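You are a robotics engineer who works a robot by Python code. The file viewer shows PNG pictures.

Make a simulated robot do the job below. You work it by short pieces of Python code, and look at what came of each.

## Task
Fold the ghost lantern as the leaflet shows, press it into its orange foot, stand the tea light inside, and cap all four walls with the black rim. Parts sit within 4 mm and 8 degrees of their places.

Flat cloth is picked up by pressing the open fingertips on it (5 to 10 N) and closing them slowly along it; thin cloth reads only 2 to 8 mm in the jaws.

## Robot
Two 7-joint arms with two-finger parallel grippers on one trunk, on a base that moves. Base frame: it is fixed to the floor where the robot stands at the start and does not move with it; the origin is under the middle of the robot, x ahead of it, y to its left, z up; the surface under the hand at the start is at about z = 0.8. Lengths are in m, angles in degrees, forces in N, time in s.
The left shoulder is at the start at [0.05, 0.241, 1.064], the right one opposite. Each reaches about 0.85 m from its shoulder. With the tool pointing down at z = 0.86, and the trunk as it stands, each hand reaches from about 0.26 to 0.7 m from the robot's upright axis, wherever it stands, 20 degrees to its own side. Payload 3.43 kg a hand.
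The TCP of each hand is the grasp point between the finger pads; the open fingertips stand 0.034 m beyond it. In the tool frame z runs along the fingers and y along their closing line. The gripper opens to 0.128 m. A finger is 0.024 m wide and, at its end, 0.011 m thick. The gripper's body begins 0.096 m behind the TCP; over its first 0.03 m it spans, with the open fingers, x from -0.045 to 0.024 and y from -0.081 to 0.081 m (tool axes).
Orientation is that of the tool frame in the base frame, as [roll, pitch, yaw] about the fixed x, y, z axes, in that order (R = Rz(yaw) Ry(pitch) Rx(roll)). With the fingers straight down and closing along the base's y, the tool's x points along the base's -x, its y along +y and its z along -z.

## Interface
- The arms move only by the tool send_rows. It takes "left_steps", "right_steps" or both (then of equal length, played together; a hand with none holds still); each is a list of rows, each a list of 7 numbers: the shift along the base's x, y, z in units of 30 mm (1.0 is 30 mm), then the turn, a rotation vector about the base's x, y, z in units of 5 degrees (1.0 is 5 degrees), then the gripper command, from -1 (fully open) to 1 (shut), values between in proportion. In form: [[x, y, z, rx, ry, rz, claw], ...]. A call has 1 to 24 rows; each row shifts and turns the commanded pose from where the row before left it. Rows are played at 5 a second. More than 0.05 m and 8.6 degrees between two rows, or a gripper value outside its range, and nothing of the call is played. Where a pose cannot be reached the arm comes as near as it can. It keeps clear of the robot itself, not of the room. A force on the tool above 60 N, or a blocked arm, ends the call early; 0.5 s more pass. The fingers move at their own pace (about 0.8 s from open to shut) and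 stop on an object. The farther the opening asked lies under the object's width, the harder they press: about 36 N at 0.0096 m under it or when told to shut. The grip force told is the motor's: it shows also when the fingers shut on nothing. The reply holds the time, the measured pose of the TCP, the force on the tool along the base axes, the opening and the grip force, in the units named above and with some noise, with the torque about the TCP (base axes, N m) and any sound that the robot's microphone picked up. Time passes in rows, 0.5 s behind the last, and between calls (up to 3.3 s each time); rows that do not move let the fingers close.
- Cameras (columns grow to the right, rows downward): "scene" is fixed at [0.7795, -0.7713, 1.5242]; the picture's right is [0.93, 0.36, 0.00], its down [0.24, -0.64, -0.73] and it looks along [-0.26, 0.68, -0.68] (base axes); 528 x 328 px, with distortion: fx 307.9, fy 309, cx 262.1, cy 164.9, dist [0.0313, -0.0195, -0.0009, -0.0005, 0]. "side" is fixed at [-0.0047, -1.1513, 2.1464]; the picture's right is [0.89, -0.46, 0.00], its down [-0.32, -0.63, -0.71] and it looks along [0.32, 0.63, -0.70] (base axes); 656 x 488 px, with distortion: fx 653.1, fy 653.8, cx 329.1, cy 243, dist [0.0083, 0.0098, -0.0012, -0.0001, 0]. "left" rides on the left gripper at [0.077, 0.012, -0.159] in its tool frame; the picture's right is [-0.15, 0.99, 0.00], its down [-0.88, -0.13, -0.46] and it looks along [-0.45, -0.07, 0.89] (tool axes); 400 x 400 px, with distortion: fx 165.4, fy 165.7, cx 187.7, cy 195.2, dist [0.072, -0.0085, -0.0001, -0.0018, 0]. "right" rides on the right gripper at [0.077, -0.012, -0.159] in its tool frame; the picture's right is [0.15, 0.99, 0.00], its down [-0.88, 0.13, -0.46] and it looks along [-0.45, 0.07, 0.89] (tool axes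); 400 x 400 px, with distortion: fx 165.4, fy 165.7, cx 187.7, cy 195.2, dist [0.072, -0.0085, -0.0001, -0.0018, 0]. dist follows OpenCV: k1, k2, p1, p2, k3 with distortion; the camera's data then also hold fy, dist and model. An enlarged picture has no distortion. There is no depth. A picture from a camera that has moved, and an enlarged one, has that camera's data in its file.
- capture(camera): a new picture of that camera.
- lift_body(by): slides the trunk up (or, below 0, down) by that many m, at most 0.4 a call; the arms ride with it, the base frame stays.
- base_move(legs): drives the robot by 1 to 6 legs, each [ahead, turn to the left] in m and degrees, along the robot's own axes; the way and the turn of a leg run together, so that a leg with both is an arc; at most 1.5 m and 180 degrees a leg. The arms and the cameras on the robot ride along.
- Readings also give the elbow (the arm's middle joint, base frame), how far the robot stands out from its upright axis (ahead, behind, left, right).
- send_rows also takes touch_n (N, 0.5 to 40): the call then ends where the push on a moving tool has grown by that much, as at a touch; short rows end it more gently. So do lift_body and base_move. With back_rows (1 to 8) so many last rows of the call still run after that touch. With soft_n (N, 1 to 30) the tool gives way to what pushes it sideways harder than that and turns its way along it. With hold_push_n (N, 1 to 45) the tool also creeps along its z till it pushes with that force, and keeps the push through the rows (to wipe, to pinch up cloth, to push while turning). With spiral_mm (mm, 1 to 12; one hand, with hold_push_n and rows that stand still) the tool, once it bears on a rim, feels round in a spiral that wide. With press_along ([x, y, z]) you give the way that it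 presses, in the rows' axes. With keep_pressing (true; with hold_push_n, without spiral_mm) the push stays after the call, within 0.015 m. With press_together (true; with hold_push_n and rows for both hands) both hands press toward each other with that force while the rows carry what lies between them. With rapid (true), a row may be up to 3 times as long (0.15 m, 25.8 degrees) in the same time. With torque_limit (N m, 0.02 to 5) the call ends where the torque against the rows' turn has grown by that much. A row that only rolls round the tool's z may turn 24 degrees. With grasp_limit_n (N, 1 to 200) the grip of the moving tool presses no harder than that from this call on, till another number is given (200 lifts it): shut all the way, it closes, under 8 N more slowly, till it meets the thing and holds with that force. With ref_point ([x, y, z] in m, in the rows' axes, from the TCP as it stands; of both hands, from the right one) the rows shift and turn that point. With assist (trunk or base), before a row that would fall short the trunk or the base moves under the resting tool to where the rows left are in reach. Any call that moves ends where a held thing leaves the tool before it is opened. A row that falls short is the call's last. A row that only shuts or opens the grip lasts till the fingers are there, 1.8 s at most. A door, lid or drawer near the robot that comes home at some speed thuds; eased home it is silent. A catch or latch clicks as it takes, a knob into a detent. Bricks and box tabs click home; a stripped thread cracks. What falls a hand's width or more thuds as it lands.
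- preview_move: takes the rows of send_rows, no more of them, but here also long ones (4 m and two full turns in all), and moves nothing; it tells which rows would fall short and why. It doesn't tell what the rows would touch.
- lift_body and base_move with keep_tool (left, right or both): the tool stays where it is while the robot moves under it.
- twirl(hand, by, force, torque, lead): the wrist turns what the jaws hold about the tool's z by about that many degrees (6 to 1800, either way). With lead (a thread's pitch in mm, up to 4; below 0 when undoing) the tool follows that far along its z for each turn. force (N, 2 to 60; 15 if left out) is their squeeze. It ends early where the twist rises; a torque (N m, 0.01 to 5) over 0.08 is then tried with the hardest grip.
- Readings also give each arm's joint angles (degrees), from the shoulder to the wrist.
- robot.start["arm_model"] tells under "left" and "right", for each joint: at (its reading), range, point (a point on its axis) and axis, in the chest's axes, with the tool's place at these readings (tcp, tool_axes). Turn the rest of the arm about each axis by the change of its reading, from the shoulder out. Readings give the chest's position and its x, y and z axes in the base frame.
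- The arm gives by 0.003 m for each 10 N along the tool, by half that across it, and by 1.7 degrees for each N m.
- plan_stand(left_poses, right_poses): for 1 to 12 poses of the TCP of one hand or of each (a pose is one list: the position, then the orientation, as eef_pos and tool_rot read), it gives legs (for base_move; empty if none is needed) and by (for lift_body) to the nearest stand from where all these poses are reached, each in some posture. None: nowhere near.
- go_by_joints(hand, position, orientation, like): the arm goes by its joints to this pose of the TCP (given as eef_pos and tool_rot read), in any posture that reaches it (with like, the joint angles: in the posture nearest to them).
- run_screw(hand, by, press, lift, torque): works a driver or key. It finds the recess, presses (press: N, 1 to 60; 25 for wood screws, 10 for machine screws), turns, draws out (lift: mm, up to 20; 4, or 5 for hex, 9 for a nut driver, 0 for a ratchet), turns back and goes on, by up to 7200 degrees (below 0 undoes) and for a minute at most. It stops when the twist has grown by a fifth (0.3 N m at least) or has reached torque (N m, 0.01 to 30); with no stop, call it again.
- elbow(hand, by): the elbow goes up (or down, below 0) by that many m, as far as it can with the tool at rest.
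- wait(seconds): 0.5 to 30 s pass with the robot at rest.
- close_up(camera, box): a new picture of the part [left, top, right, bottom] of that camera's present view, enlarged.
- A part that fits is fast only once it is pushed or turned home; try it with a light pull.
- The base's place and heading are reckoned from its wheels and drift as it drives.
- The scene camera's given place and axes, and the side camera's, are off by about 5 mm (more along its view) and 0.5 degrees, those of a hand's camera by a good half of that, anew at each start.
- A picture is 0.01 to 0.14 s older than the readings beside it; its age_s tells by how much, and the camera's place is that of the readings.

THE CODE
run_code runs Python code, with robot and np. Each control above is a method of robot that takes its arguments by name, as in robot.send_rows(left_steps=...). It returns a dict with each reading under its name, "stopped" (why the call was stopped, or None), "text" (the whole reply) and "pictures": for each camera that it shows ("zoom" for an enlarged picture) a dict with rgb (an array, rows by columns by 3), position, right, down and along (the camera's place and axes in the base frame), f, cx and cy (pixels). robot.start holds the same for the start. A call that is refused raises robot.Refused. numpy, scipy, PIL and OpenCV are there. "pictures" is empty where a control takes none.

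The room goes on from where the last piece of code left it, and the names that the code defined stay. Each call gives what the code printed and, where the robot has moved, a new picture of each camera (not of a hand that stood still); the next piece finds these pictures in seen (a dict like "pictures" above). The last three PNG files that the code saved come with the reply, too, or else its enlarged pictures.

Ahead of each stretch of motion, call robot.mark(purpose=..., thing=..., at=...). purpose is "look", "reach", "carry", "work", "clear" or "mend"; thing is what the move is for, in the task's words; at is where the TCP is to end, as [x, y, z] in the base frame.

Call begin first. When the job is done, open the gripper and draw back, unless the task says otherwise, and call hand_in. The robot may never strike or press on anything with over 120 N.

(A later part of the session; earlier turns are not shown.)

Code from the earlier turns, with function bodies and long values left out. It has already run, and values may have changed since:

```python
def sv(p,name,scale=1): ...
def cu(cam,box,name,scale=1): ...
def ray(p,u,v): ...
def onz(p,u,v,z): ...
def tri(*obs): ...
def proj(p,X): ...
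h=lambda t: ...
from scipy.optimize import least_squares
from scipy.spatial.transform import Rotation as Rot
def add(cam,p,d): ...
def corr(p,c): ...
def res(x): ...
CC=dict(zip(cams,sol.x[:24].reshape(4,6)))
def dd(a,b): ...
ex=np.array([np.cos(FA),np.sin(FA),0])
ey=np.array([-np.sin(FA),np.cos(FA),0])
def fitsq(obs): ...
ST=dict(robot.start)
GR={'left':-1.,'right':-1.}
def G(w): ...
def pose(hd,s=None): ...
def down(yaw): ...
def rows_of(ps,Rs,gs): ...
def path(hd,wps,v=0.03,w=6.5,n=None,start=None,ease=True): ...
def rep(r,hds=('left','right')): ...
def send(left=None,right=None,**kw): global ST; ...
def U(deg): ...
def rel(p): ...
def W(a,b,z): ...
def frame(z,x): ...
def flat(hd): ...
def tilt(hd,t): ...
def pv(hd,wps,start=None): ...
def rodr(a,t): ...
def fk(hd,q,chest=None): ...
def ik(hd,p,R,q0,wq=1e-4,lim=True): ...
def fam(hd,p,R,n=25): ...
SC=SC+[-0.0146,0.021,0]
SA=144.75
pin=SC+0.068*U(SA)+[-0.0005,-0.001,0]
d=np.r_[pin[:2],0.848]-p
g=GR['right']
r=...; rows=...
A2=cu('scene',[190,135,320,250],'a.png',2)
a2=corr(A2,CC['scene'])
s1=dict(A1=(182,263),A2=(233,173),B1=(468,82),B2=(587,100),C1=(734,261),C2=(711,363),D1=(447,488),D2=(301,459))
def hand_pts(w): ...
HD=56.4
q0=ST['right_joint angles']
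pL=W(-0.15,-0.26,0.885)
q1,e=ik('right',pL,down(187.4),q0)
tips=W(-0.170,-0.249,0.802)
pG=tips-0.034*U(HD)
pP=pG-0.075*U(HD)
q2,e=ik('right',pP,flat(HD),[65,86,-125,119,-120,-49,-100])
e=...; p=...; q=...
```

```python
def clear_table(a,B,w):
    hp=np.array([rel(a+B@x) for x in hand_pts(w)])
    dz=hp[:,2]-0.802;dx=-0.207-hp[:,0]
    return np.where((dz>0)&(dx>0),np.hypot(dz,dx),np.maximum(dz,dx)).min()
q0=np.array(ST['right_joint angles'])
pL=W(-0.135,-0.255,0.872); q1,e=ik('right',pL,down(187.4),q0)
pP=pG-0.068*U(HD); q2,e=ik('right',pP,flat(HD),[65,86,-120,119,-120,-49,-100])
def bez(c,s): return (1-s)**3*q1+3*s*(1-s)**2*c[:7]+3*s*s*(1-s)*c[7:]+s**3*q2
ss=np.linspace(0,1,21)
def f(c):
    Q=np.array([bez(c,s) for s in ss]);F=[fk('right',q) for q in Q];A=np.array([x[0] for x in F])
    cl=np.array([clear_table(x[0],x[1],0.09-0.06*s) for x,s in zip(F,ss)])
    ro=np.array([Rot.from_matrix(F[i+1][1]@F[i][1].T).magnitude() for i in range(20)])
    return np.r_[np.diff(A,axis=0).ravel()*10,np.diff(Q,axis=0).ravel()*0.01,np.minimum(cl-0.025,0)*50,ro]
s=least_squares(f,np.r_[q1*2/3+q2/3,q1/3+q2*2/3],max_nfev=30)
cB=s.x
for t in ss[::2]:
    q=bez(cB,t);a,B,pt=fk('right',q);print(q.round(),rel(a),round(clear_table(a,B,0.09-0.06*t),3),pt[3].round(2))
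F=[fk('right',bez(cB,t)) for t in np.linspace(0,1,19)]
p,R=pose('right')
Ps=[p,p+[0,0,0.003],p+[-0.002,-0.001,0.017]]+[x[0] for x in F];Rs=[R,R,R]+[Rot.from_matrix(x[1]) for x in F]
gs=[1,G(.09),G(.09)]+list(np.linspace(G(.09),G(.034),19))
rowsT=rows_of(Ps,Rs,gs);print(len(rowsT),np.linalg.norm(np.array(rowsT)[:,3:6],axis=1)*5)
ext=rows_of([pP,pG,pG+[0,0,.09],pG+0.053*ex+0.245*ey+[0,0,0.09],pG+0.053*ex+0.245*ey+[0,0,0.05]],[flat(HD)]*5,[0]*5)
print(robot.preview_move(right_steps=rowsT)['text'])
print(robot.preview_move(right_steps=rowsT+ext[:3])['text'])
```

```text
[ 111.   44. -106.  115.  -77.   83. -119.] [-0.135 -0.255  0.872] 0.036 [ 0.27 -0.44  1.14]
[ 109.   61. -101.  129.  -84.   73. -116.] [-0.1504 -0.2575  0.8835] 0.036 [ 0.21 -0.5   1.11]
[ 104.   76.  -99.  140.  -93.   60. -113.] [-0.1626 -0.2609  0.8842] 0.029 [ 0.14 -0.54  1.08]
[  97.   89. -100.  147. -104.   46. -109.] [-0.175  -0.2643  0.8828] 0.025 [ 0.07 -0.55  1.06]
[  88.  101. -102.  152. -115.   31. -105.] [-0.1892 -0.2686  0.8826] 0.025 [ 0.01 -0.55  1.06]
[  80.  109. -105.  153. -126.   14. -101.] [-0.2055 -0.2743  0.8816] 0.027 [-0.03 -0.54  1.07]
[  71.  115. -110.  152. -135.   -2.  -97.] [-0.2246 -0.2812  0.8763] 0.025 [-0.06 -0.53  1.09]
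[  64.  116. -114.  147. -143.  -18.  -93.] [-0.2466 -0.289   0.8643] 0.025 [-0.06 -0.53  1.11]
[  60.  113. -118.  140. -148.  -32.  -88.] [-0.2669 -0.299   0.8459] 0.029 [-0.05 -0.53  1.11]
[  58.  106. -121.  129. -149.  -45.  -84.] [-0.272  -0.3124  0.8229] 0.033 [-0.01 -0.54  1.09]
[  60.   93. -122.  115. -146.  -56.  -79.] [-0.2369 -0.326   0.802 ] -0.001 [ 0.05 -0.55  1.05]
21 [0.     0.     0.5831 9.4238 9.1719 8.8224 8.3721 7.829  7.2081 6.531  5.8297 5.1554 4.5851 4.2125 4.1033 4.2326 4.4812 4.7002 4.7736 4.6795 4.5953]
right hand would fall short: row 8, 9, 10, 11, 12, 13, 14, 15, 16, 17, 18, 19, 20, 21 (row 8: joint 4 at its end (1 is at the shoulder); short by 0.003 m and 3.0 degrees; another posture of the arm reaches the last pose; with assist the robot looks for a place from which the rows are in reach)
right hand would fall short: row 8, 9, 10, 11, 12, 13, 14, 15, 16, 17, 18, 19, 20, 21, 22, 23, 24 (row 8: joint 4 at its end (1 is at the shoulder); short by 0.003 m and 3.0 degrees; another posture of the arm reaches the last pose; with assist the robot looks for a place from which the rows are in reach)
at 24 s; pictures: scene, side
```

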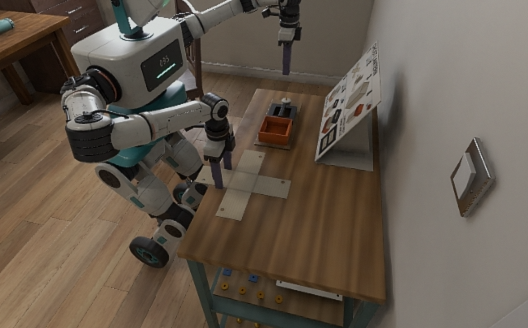

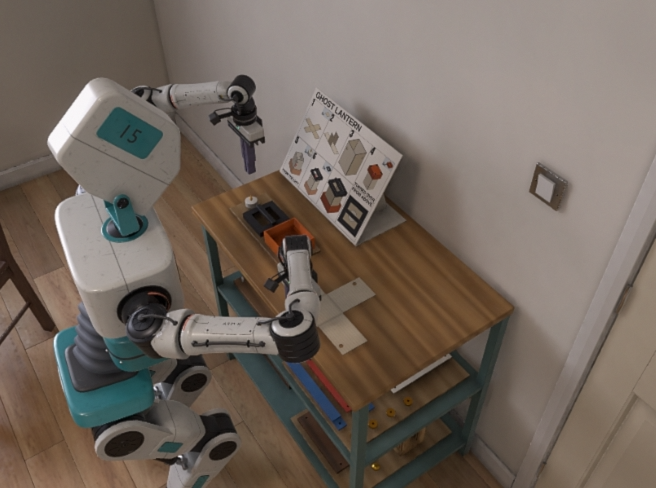

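```python
pP=pG-0.08*U(HD); q2,e=ik('right',pP,flat(HD),[65,86,-120,119,-120,-49,-100])
def f(c):
    Q=np.array([bez(c,s) for s in ss]);F=[fk('right',q) for q in Q];A=np.array([x[0] for x in F])
    cl=np.array([clear_table(x[0],x[1],0.09-0.06*s) for x,s in zip(F,ss)])
    ro=np.array([Rot.from_matrix(F[i+1][1]@F[i][1].T).magnitude() for i in range(20)])
    return np.r_[np.diff(A,axis=0).ravel()*10,np.diff(Q,axis=0).ravel()*0.01,np.minimum(cl-0.025,0)*50,ro,np.maximum(Q[:,3]-138,0)*0.3]
cB=least_squares(f,cB,max_nfev=30).x
for t in ss[::2]:
    q=bez(cB,t);a,B,pt=fk('right',q);print(q.round(),rel(a),round(clear_table(a,B,0.09-0.06*t),3),pt[3].round(2))
F=[fk('right',bez(cB,t)) for t in np.linspace(0,1,20)]
p,R=pose('right')
Ps=[p,p+[0,0,0.003],p+[-0.002,-0.001,0.017]]+[x[0] for x in F];Rs=[R,R,R]+[Rot.from_matrix(x[1]) for x in F]
gs=[1,G(.09),G(.09)]+list(np.linspace(G(.09),G(.034),20))
rowsT=rows_of(Ps,Rs,gs);print(len(rowsT),np.linalg.norm(np.array(rowsT)[:,3:6],axis=1)*5,np.linalg.norm(np.array(rowsT)[:,:3],axis=1)*30)
ext=rows_of([pP,pG,pG+0.053*ex+0.245*ey+[0,0,0.05]],[flat(HD)]*5,[0]*5)
print(robot.preview_move(right_steps=rowsT)['text'])
print(robot.preview_move(right_steps=rowsT+ext[:2])['text'])
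```

```text
[ 111.   44. -106.  115.  -77.   83. -119.] [-0.135 -0.255  0.872] 0.036 [ 0.27 -0.44  1.14]
[ 110.   59. -103.  124.  -82.   71. -119.] [-0.1314 -0.2595  0.8841] 0.035 [ 0.22 -0.5   1.12]
[ 105.   72. -102.  131.  -89.   55. -118.] [-0.1223 -0.2617  0.8854] 0.029 [ 0.16 -0.53  1.09]
[  98.   82. -104.  135.  -97.   37. -116.] [-0.116  -0.267   0.8842] 0.025 [ 0.11 -0.55  1.07]
[  90.   91. -107.  138. -107.   16. -112.] [-0.1209 -0.2767  0.8825] 0.025 [ 0.06 -0.55  1.06]
[  81.   97. -111.  138. -117.   -4. -108.] [-0.1409 -0.288   0.8799] 0.028 [ 0.03 -0.55  1.06]
[  73.  101. -115.  137. -126.  -23. -103.] [-0.1745 -0.2972  0.8754] 0.027 [ 0.01 -0.55  1.07]
[  65.  103. -119.  134. -135.  -39.  -98.] [-0.2147 -0.3038  0.8676] 0.028 [-0.   -0.55  1.08]
[  60.  103. -122.  129. -141.  -51.  -92.] [-0.2505 -0.31    0.8543] 0.024 [ 0.   -0.55  1.08]
[  57.  100. -123.  122. -146.  -58.  -85.] [-0.2672 -0.3191  0.8322] 0.027 [ 0.01 -0.55  1.07]
[  59.   94. -122.  114. -147.  -58.  -78.] [-0.2448 -0.335   0.802 ] 0.006 [ 0.04 -0.55  1.06]
22 [0.     0.     0.5831 9.0183 9.1935 9.2256 9.1124 8.853  8.4532 7.9284 7.306  6.627  5.9451 5.3204 4.8052 4.4196 4.1328 3.8677 3.533  3.0672 2.5085
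 2.1811] [ 3.     14.1774 24.9893  9.1406  5.1953  4.9192  5.1659  4.6446  4.169   5.4548  8.4337 12.0449 15.6287 18.7321 20.9778 22.0498 21.7287 19.9755
 17.1784 14.9706 17.2258 26.2656]
every row is in reach
every row is in reach
at 24 s; pictures: scene, side
```

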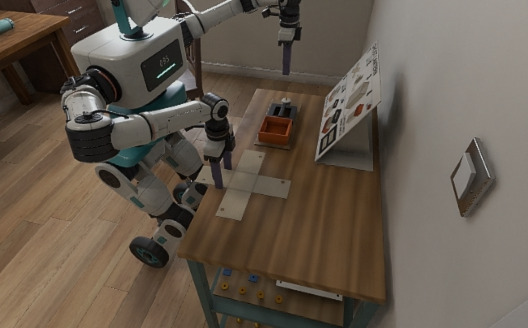

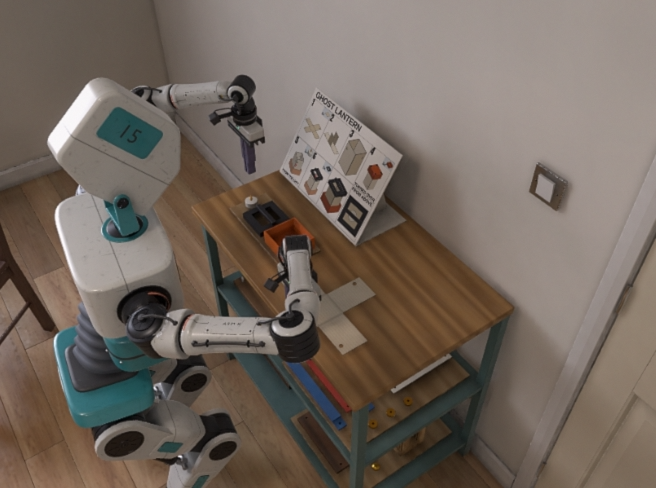

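```python
tt=np.linspace(0,1,201);F=[fk('right',bez(cB,t)) for t in tt]
cost=np.r_[0,np.cumsum([np.hypot(np.degrees(Rot.from_matrix(F[i+1][1]@F[i][1].T).magnitude())/8,np.linalg.norm(F[i+1][0]-F[i][0])/0.028) for i in range(200)])]
ts=np.interp(np.linspace(0,cost[-1],21),cost,tt);F=[fk('right',bez(cB,t)) for t in ts]
p,R=pose('right')
Ps=[p,p,p+[-0.001,-0.001,0.007],p+[-0.005,-0.004,0.022]]+[x[0] for x in F];Rs=[R]*4+[Rot.from_matrix(x[1]) for x in F]
gs=[1]+[G(.088)]*3+list(np.linspace(G(.088),G(.034),12))+[G(.034)]*9
rowsT=rows_of(Ps,Rs,gs);print(len(rowsT),(np.linalg.norm(np.array(rowsT)[:,3:6],axis=1)*5).max())
t_=robot.preview_move(right_steps=rowsT)['text'];print(t_)
if t_.startswith('every'):
    robot.mark(purpose='reach',thing='ghost lantern sheet',at=[float(v) for v in pG])
    r=send(right=rowsT)
    A2=cu('scene',[130,140,260,250],'a.png',2)
    A3=cu('side',[200,270,380,400],'b.png',2)
    A1=cu('right',[100,60,300,260],'c.png',2)
```

```text
24 7.313562177356361
every row is in reach
t 29.6 stopped None
right [0.3042, -0.2692, 0.8] [90.0, 0.3, 146.7] F [-0.3, 0.5, 0.2] T [-0.01, -0.02, 0.03] open 0.0339 ff 0.0 q [49.8, 93.5, -113.4, 113.4, -146.6, -58.5, -79.0]
  | right joints allow a turn about the tool's z of: [250.0, -90.0]
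at 30 s; pictures: scene, right, side, a.png, b.png, c.png
```

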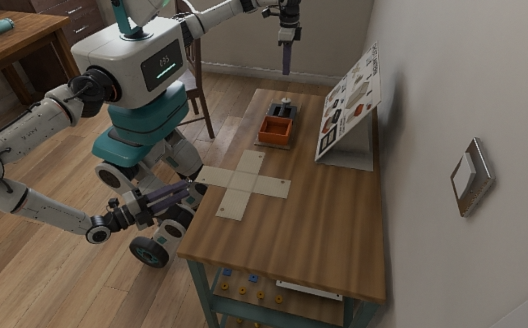

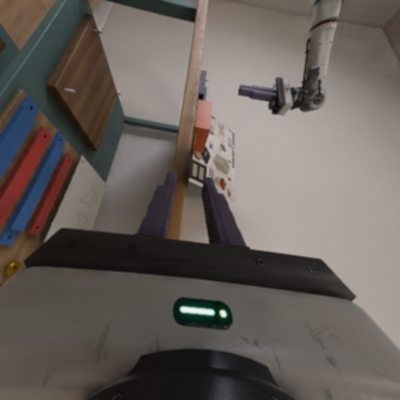

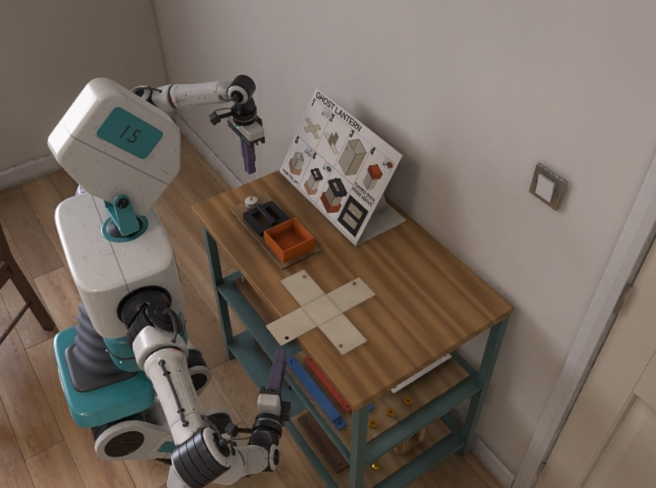

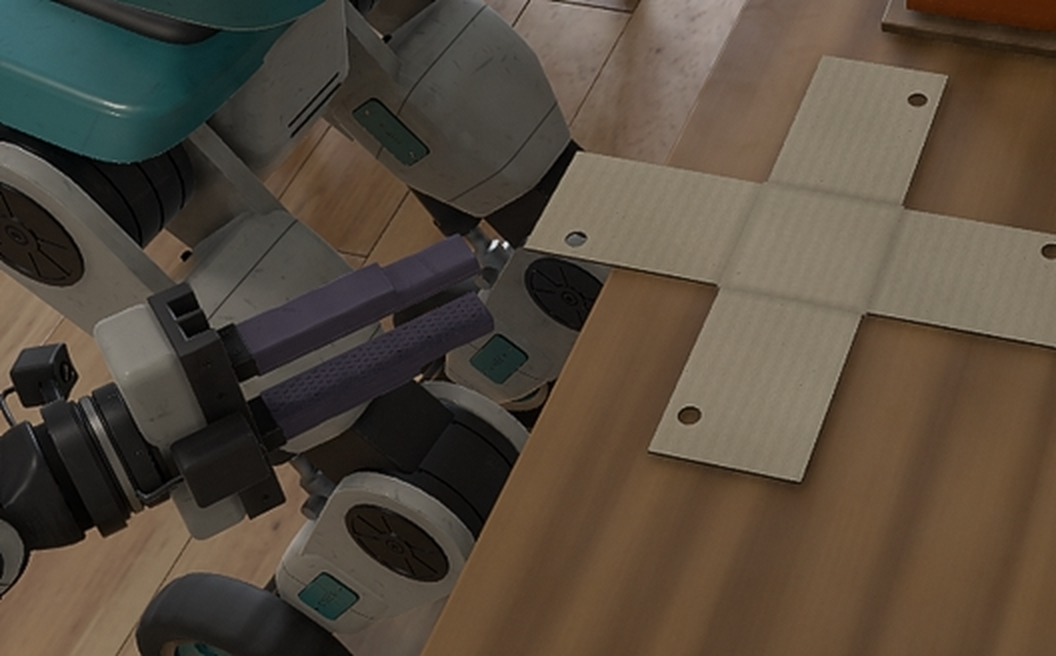

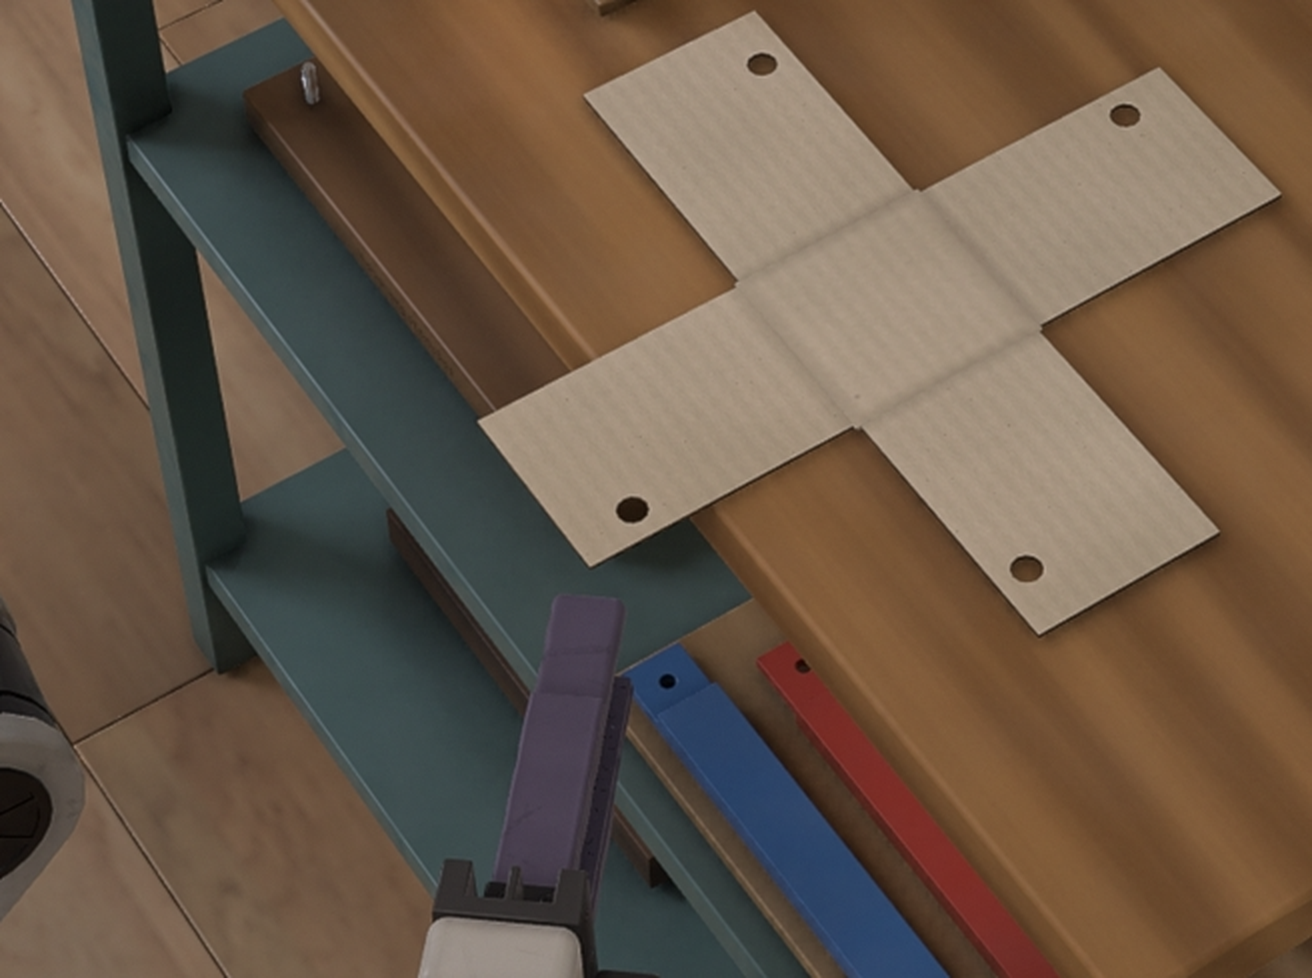

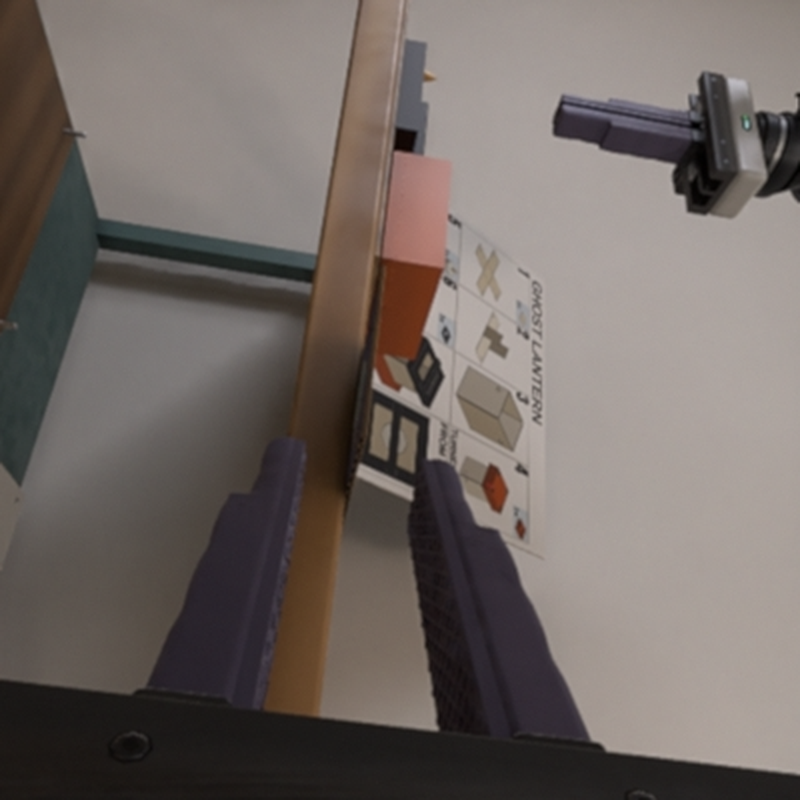

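```python
p,R=pose('right')
tg=pG-0.002*U(HD); tg[2]=0.8015
rows=path('right',[(tg,flat(HD),G(0.02))],v=0.02)
r=send(right=rows+[[0,0,0,0,0,0,1]],grasp_limit_n=30)
print(rel(r['right_eef_pos']))
A2=cu('scene',[180,135,310,235],'a.png',2)
A3=cu('side',[245,260,385,370],'b.png',2)
A1=cu('right',[130,90,270,240],'c.png',2)
```

```text
t 32.4 stopped None
right [0.3455, -0.2025, 0.8026] [90.0, 0.0, 146.6] F [0.4, 1.1, 0.1] T [-0.01, 0.01, 0.03] open 0.0019 ff 36.3 q [51.0, 84.6, -109.6, 118.2, -136.8, -46.5, -86.0]
  | right joints allow a turn about the tool's z of: [260.0, -80.0]
[-0.1944 -0.275   0.8026]
at 32 s; pictures: scene, right, side, a.png, b.png, c.png
```

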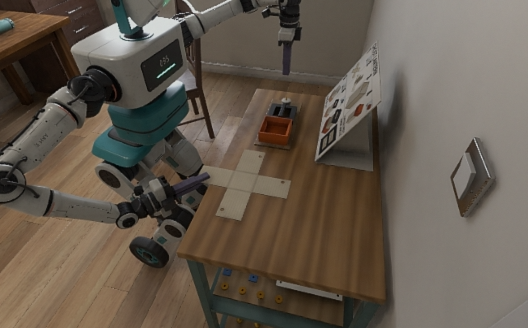

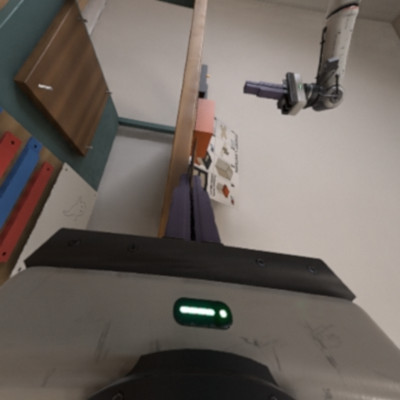

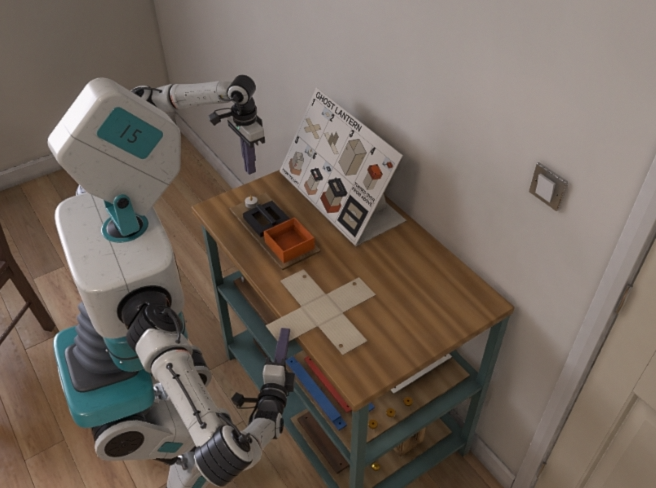

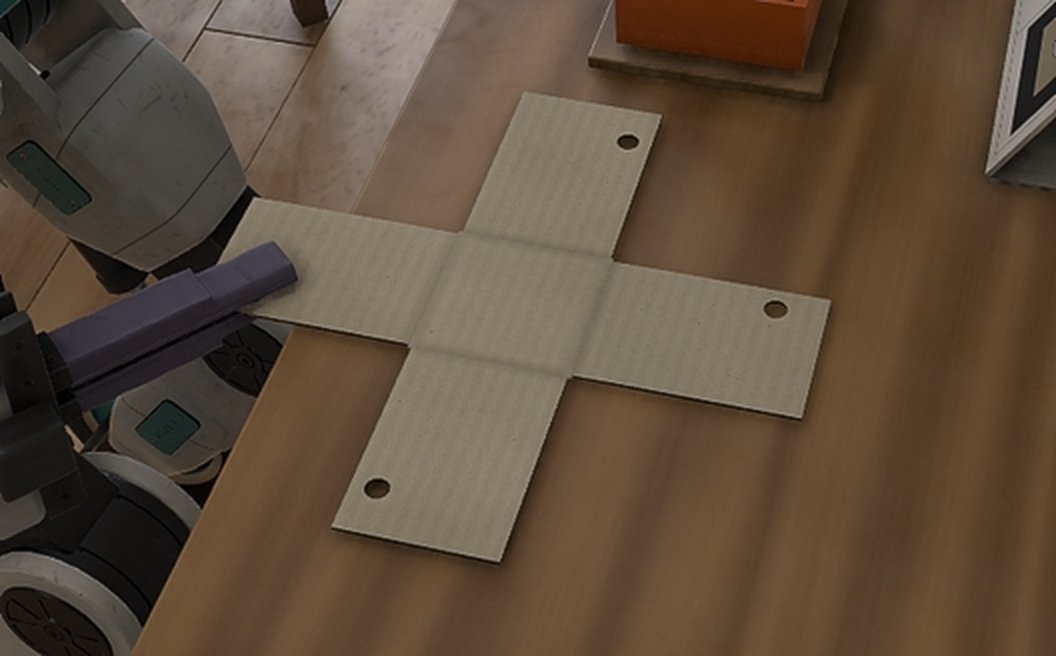

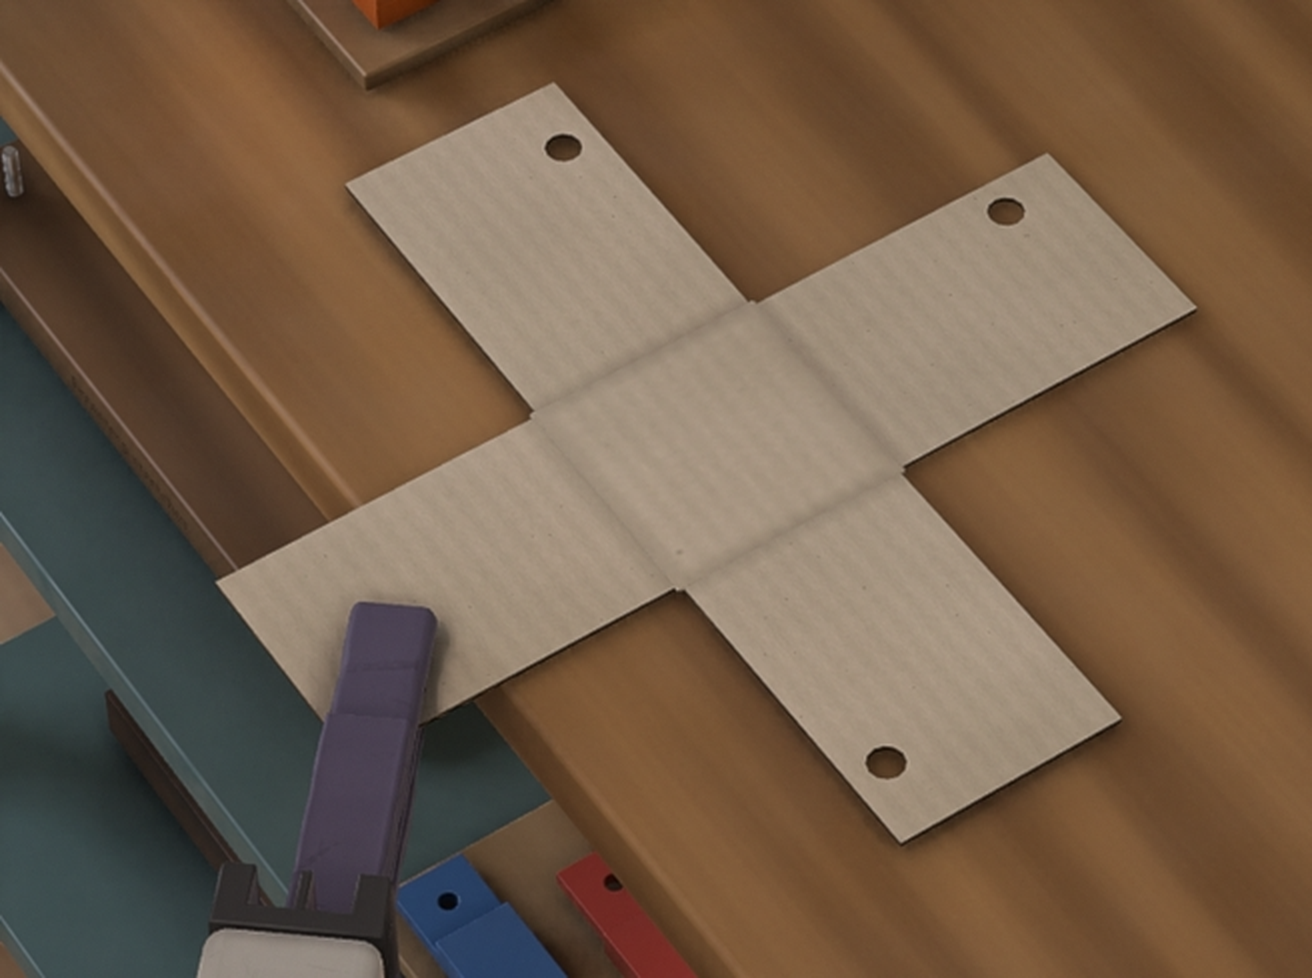

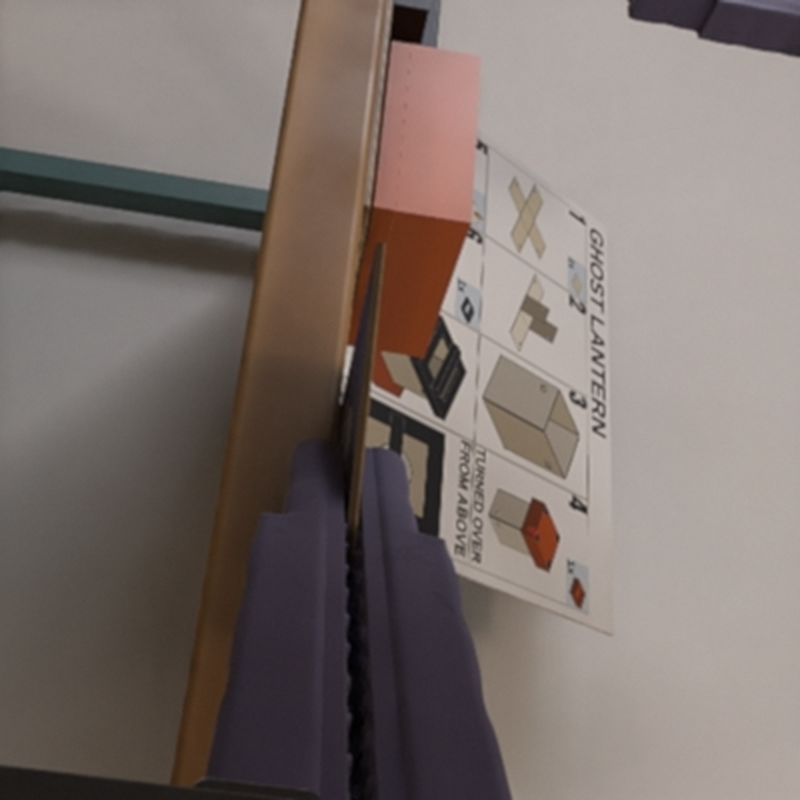

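```python
pGm=np.array(ST['right_eef_pos']); pPlace=pGm+0.0545*ex+0.2471*ey+[0,0,0.054]
robot.mark(purpose='carry',thing='ghost lantern sheet',at=[float(v) for v in pPlace])
r=send(right=path('right',[(pGm+[0,0,0.03],flat(HD),1),(pGm+0.012*ex+0.015*ey+[0,0,0.075],flat(HD),1)],v=0.014))
A2=cu('scene',[180,115,310,225],'a.png',2)
A3=cu('side',[245,230,395,350],'b.png',2)
A1=cu('right',[120,70,280,240],'c.png',2)
```

```text
t 34.4 stopped None
right [0.3556, -0.1872, 0.8768] [90.0, 0.0, 146.6] F [-0.2, -0.6, 0.1] T [-0.01, 0.01, 0.0] open 0.0019 ff 35.9 q [56.1, 92.7, -102.3, 130.3, -137.9, -35.5, -77.7]
  | right joints allow a turn about the tool's z of: [250.0, -90.0]
at 34 s; pictures: scene, right, side, a.png, b.png, c.png
```

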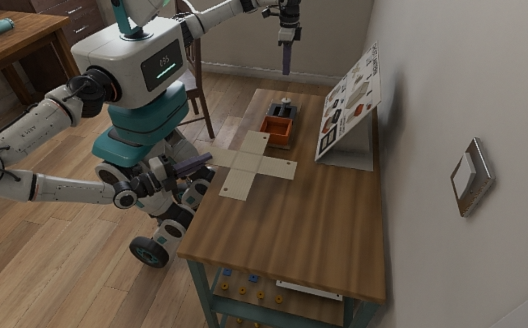

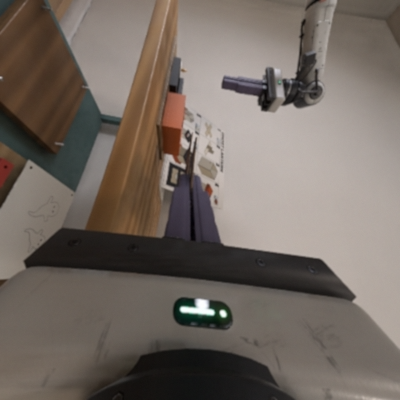

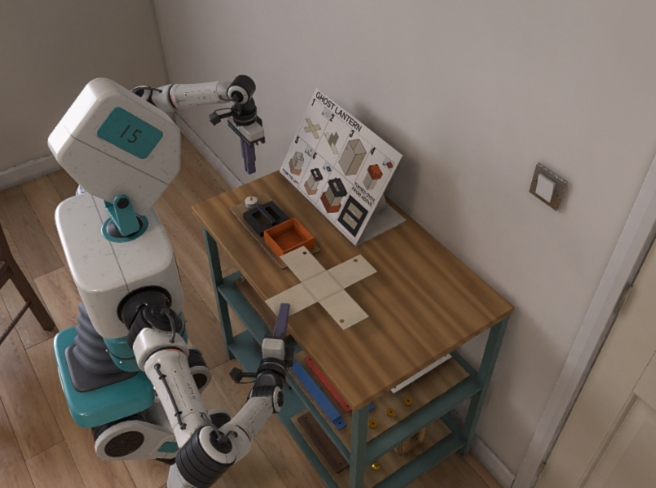

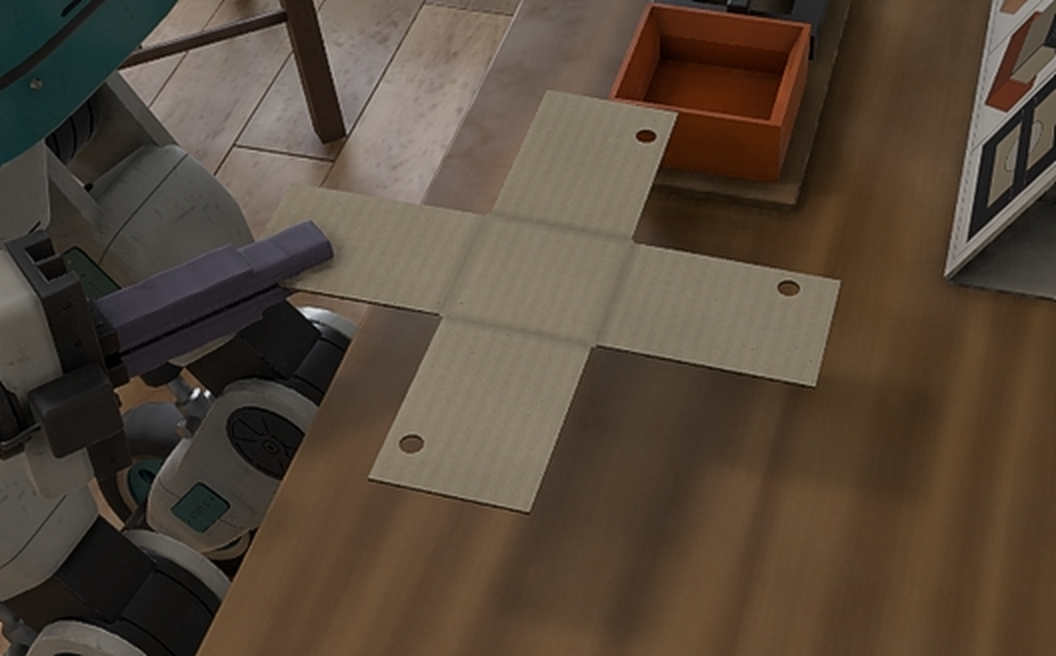

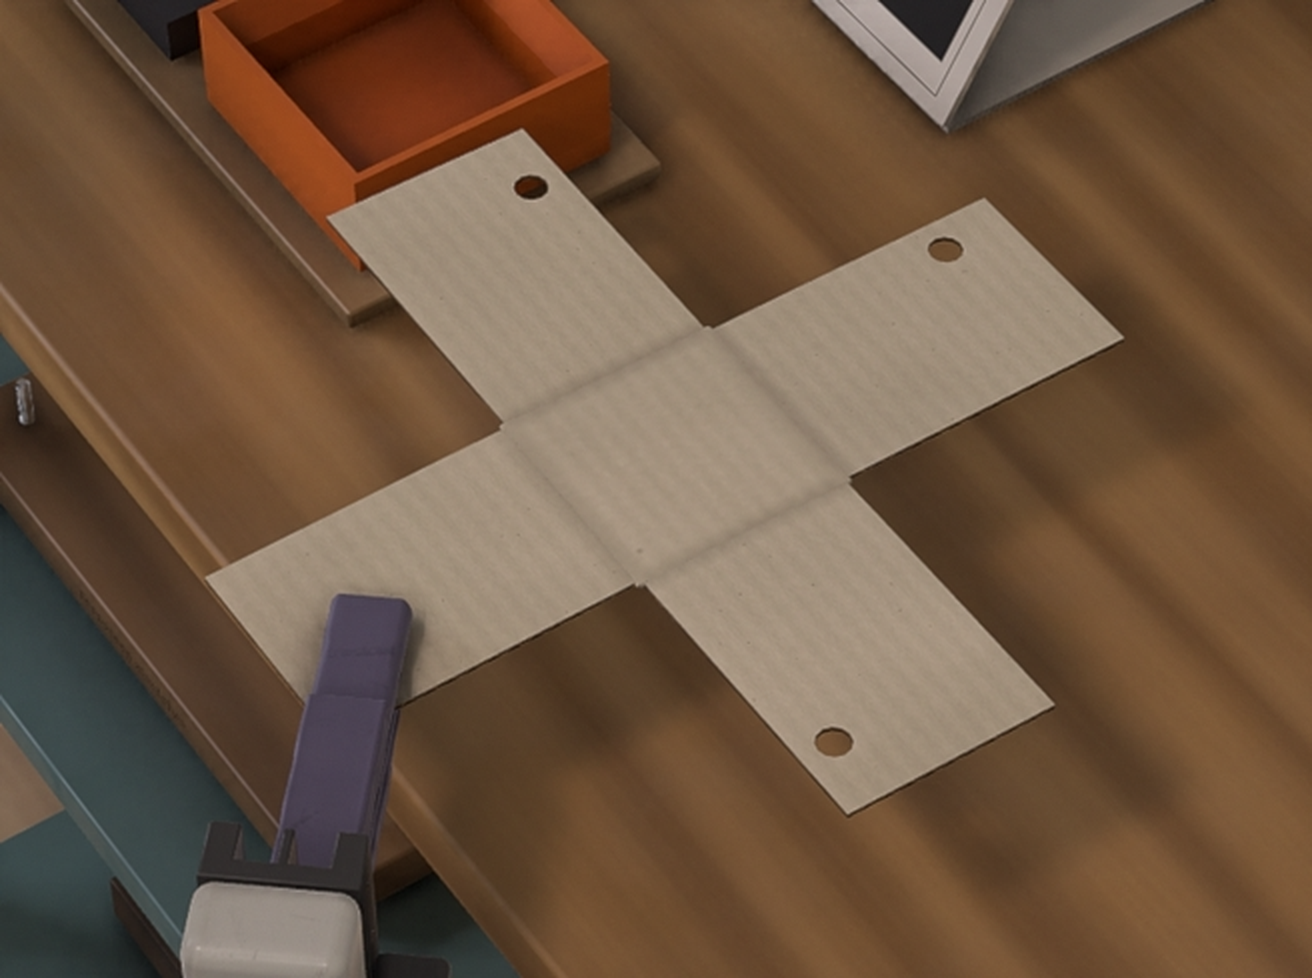

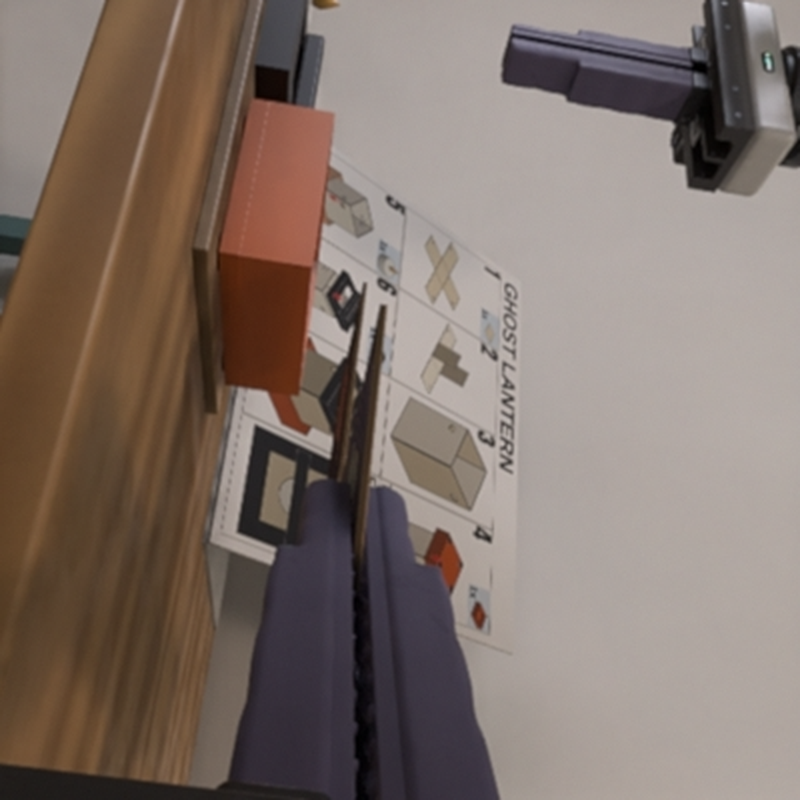

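```python
def tris(pa,da,pb,db):
    out={}
    for k in da:
        if k in db:
            X,e=tri((pa,*h(da[k])),(pb,*h(db[k])));out[k]=rel(X);print(k,rel(X),np.round(e[0],4))
    return out
o=tris(corr(A2,CC['scene']),dict(B1=(547,91),B2=(678,112),C1=(840,281),C2=(815,385),D1=(529,512),D2=(369,478)),corr(A3,CC['side']),dict(B1=(327,216),B2=(522,128),C1=(985,198),C2=(1124,338),D1=(1054,705),D2=(850,814)))
print((o['B1']+o['B2']+o['D1']+o['D2'])/4)
pH=pPlace.copy();pH[2]=0.863
rows=path('right',[(pH-0.04*ey-0.004*ex+[0,0,0.015],flat(HD),1),(pH,flat(HD),1)],v=0.022)
t_=robot.preview_move(right_steps=rows+[[0,0,-0.4,0,0,0,1]])['text'];print(t_)
if t_.startswith('every'):
    r=send(right=rows)
    A2=cu('scene',[215,80,335,170],'a.png',2)
    A3=cu('side',[222,175,357,285],'b.png',2)
    A1=cu('left',[0,85,175,255],'c.png',2)
```

```text
B1 [-0.0797 -0.0825  0.8753] 0.0006
B2 [-0.0029 -0.0828  0.8739] 0.0001
C1 [ 0.1078 -0.1961  0.871 ] 0.0001
C2 [ 0.1074 -0.2725  0.871 ] 0.0003
D1 [-0.0049 -0.3835  0.8738] 0.0
D2 [-0.0811 -0.3834  0.8761] 0.0001
[-0.0422 -0.2331  0.8748]
every row is in reach
t 37.4 stopped None
right [0.3677, 0.0487, 0.8621] [89.9, 0.0, 146.0] F [-0.3, 0.1, -0.2] T [0.0, 0.02, 0.01] open 0.0019 ff 36.2 q [56.3, 43.5, -104.2, 131.1, -55.7, -39.6, -164.7]
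  | right joints allow a turn about the tool's z of: [360.0, -30.0]
at 37 s; pictures: scene, right, side, a.png, b.png, c.png
```

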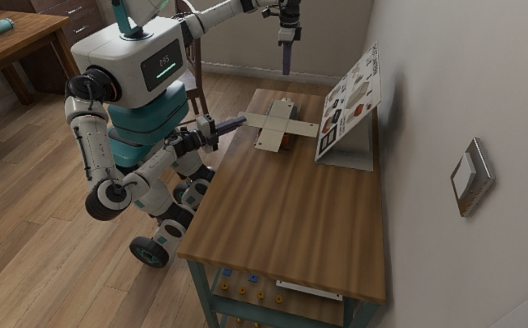

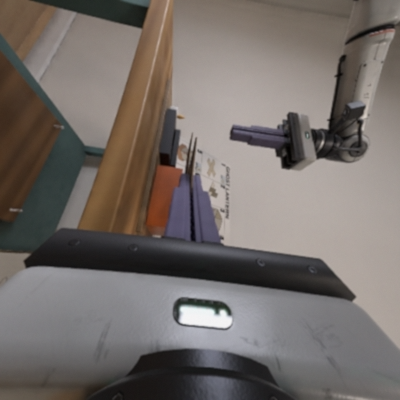

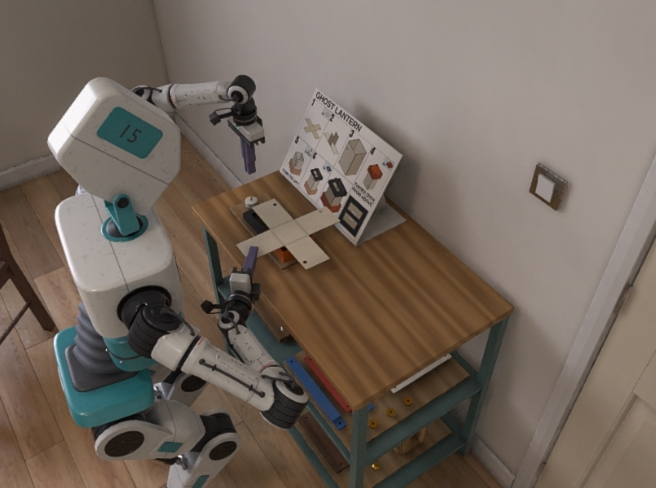

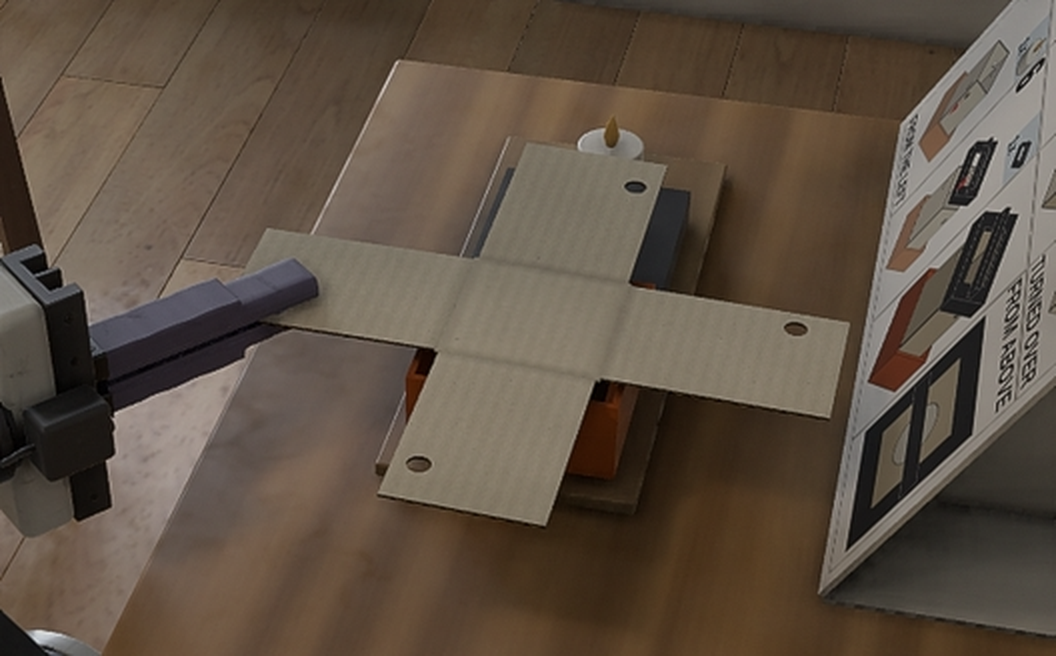

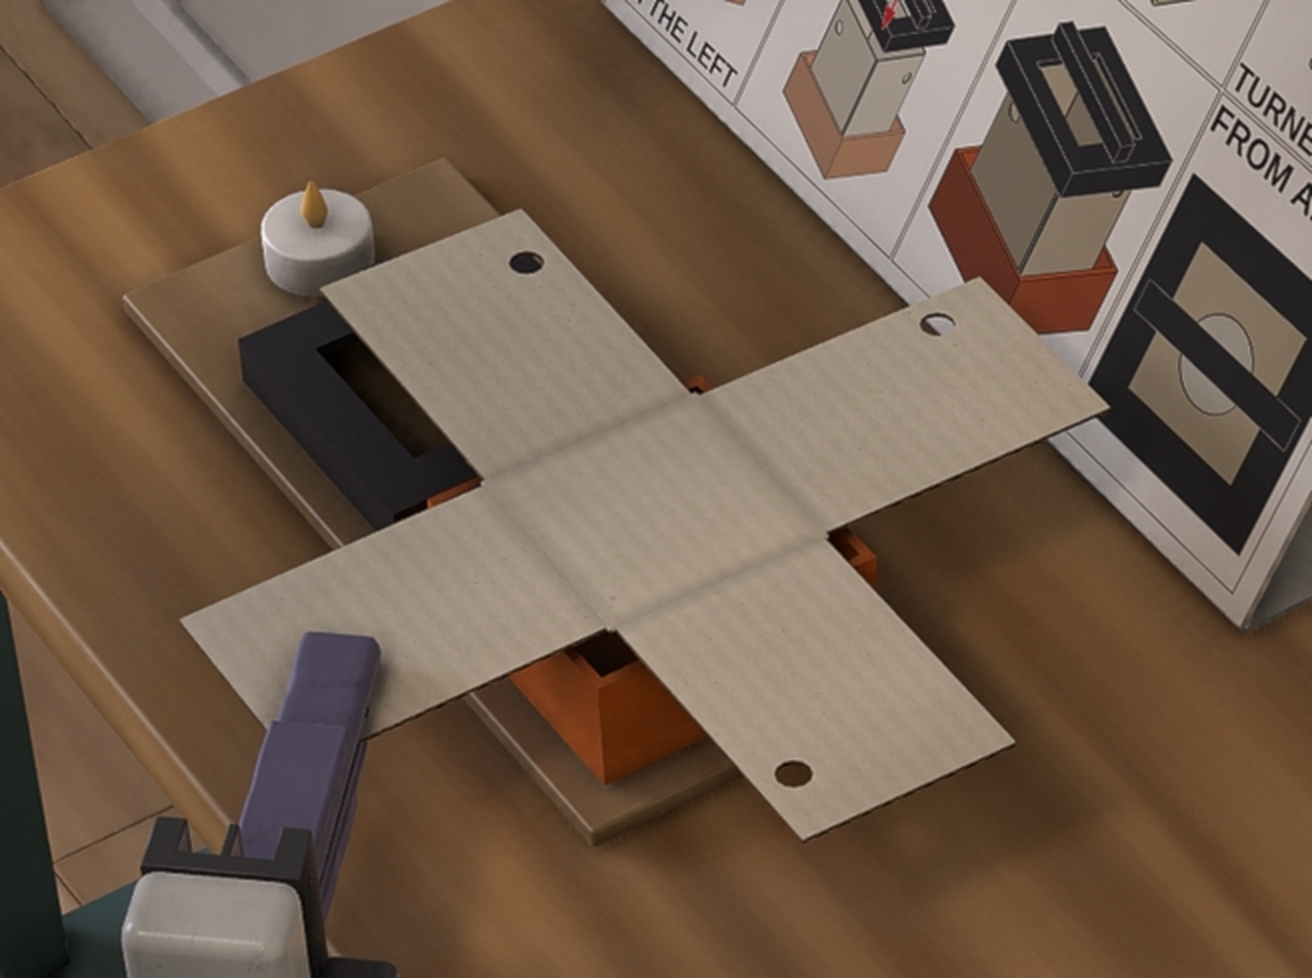

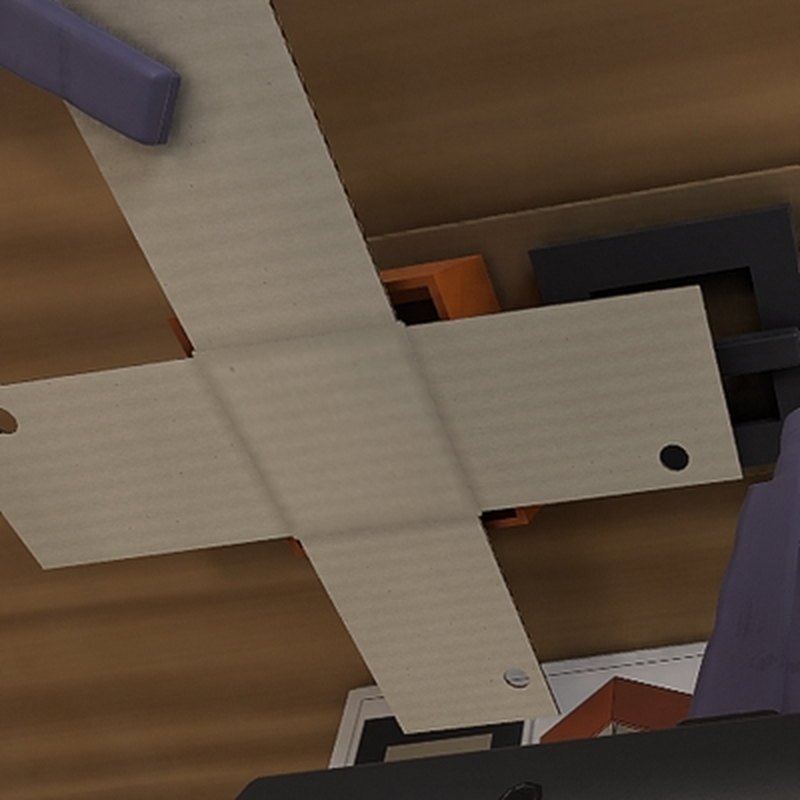

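```python
o=tris(corr(A2,CC['scene']),dict(A2=(267,228),B1=(527,142),B2=(666,165),C1=(850,323),C2=(830,417),D1=(546,524),D2=(378,494),fFR=(617,403),fNR=(405,374)),corr(A3,CC['side']),dict(A2=(180,620),B1=(320,288),B2=(521,208),C1=(978,278),C2=(1110,408),D1=(1016,743),D2=(804,839),fFR=(877,556),fNR=(602,684)))
c=(o['B1']+o['B2']+o['D1']+o['D2'])/4;print(c)
d=o['B1']+o['B2']-o['D1']-o['D2'];print(np.degrees(np.arctan2(d[1],d[0])));d=o['C1']-o['A2'];print(np.degrees(np.arctan2(d[1],d[0])))
```

```text
A2 [-0.1488  0.0388  0.8606] 0.0001
B1 [-0.0354  0.1491  0.8615] 0.0001
B2 [0.0411 0.1471 0.8601] 0.0001
C1 [0.1516 0.0356 0.8548] 0.0003
C2 [ 0.1503 -0.0425  0.856 ] 0.0005
D1 [ 0.0369 -0.1528  0.8599] 0.0006
D2 [-0.0398 -0.1517  0.8616] 0.0
fFR [ 0.051  -0.0545  0.8542] 0.0012
fNR [-0.0519 -0.0548  0.8541] 0.0
[ 0.0007 -0.0021  0.8608]
89.18324398530447
-0.5977275128541469
at 37 s; pictures: none, as the robot has not moved
```

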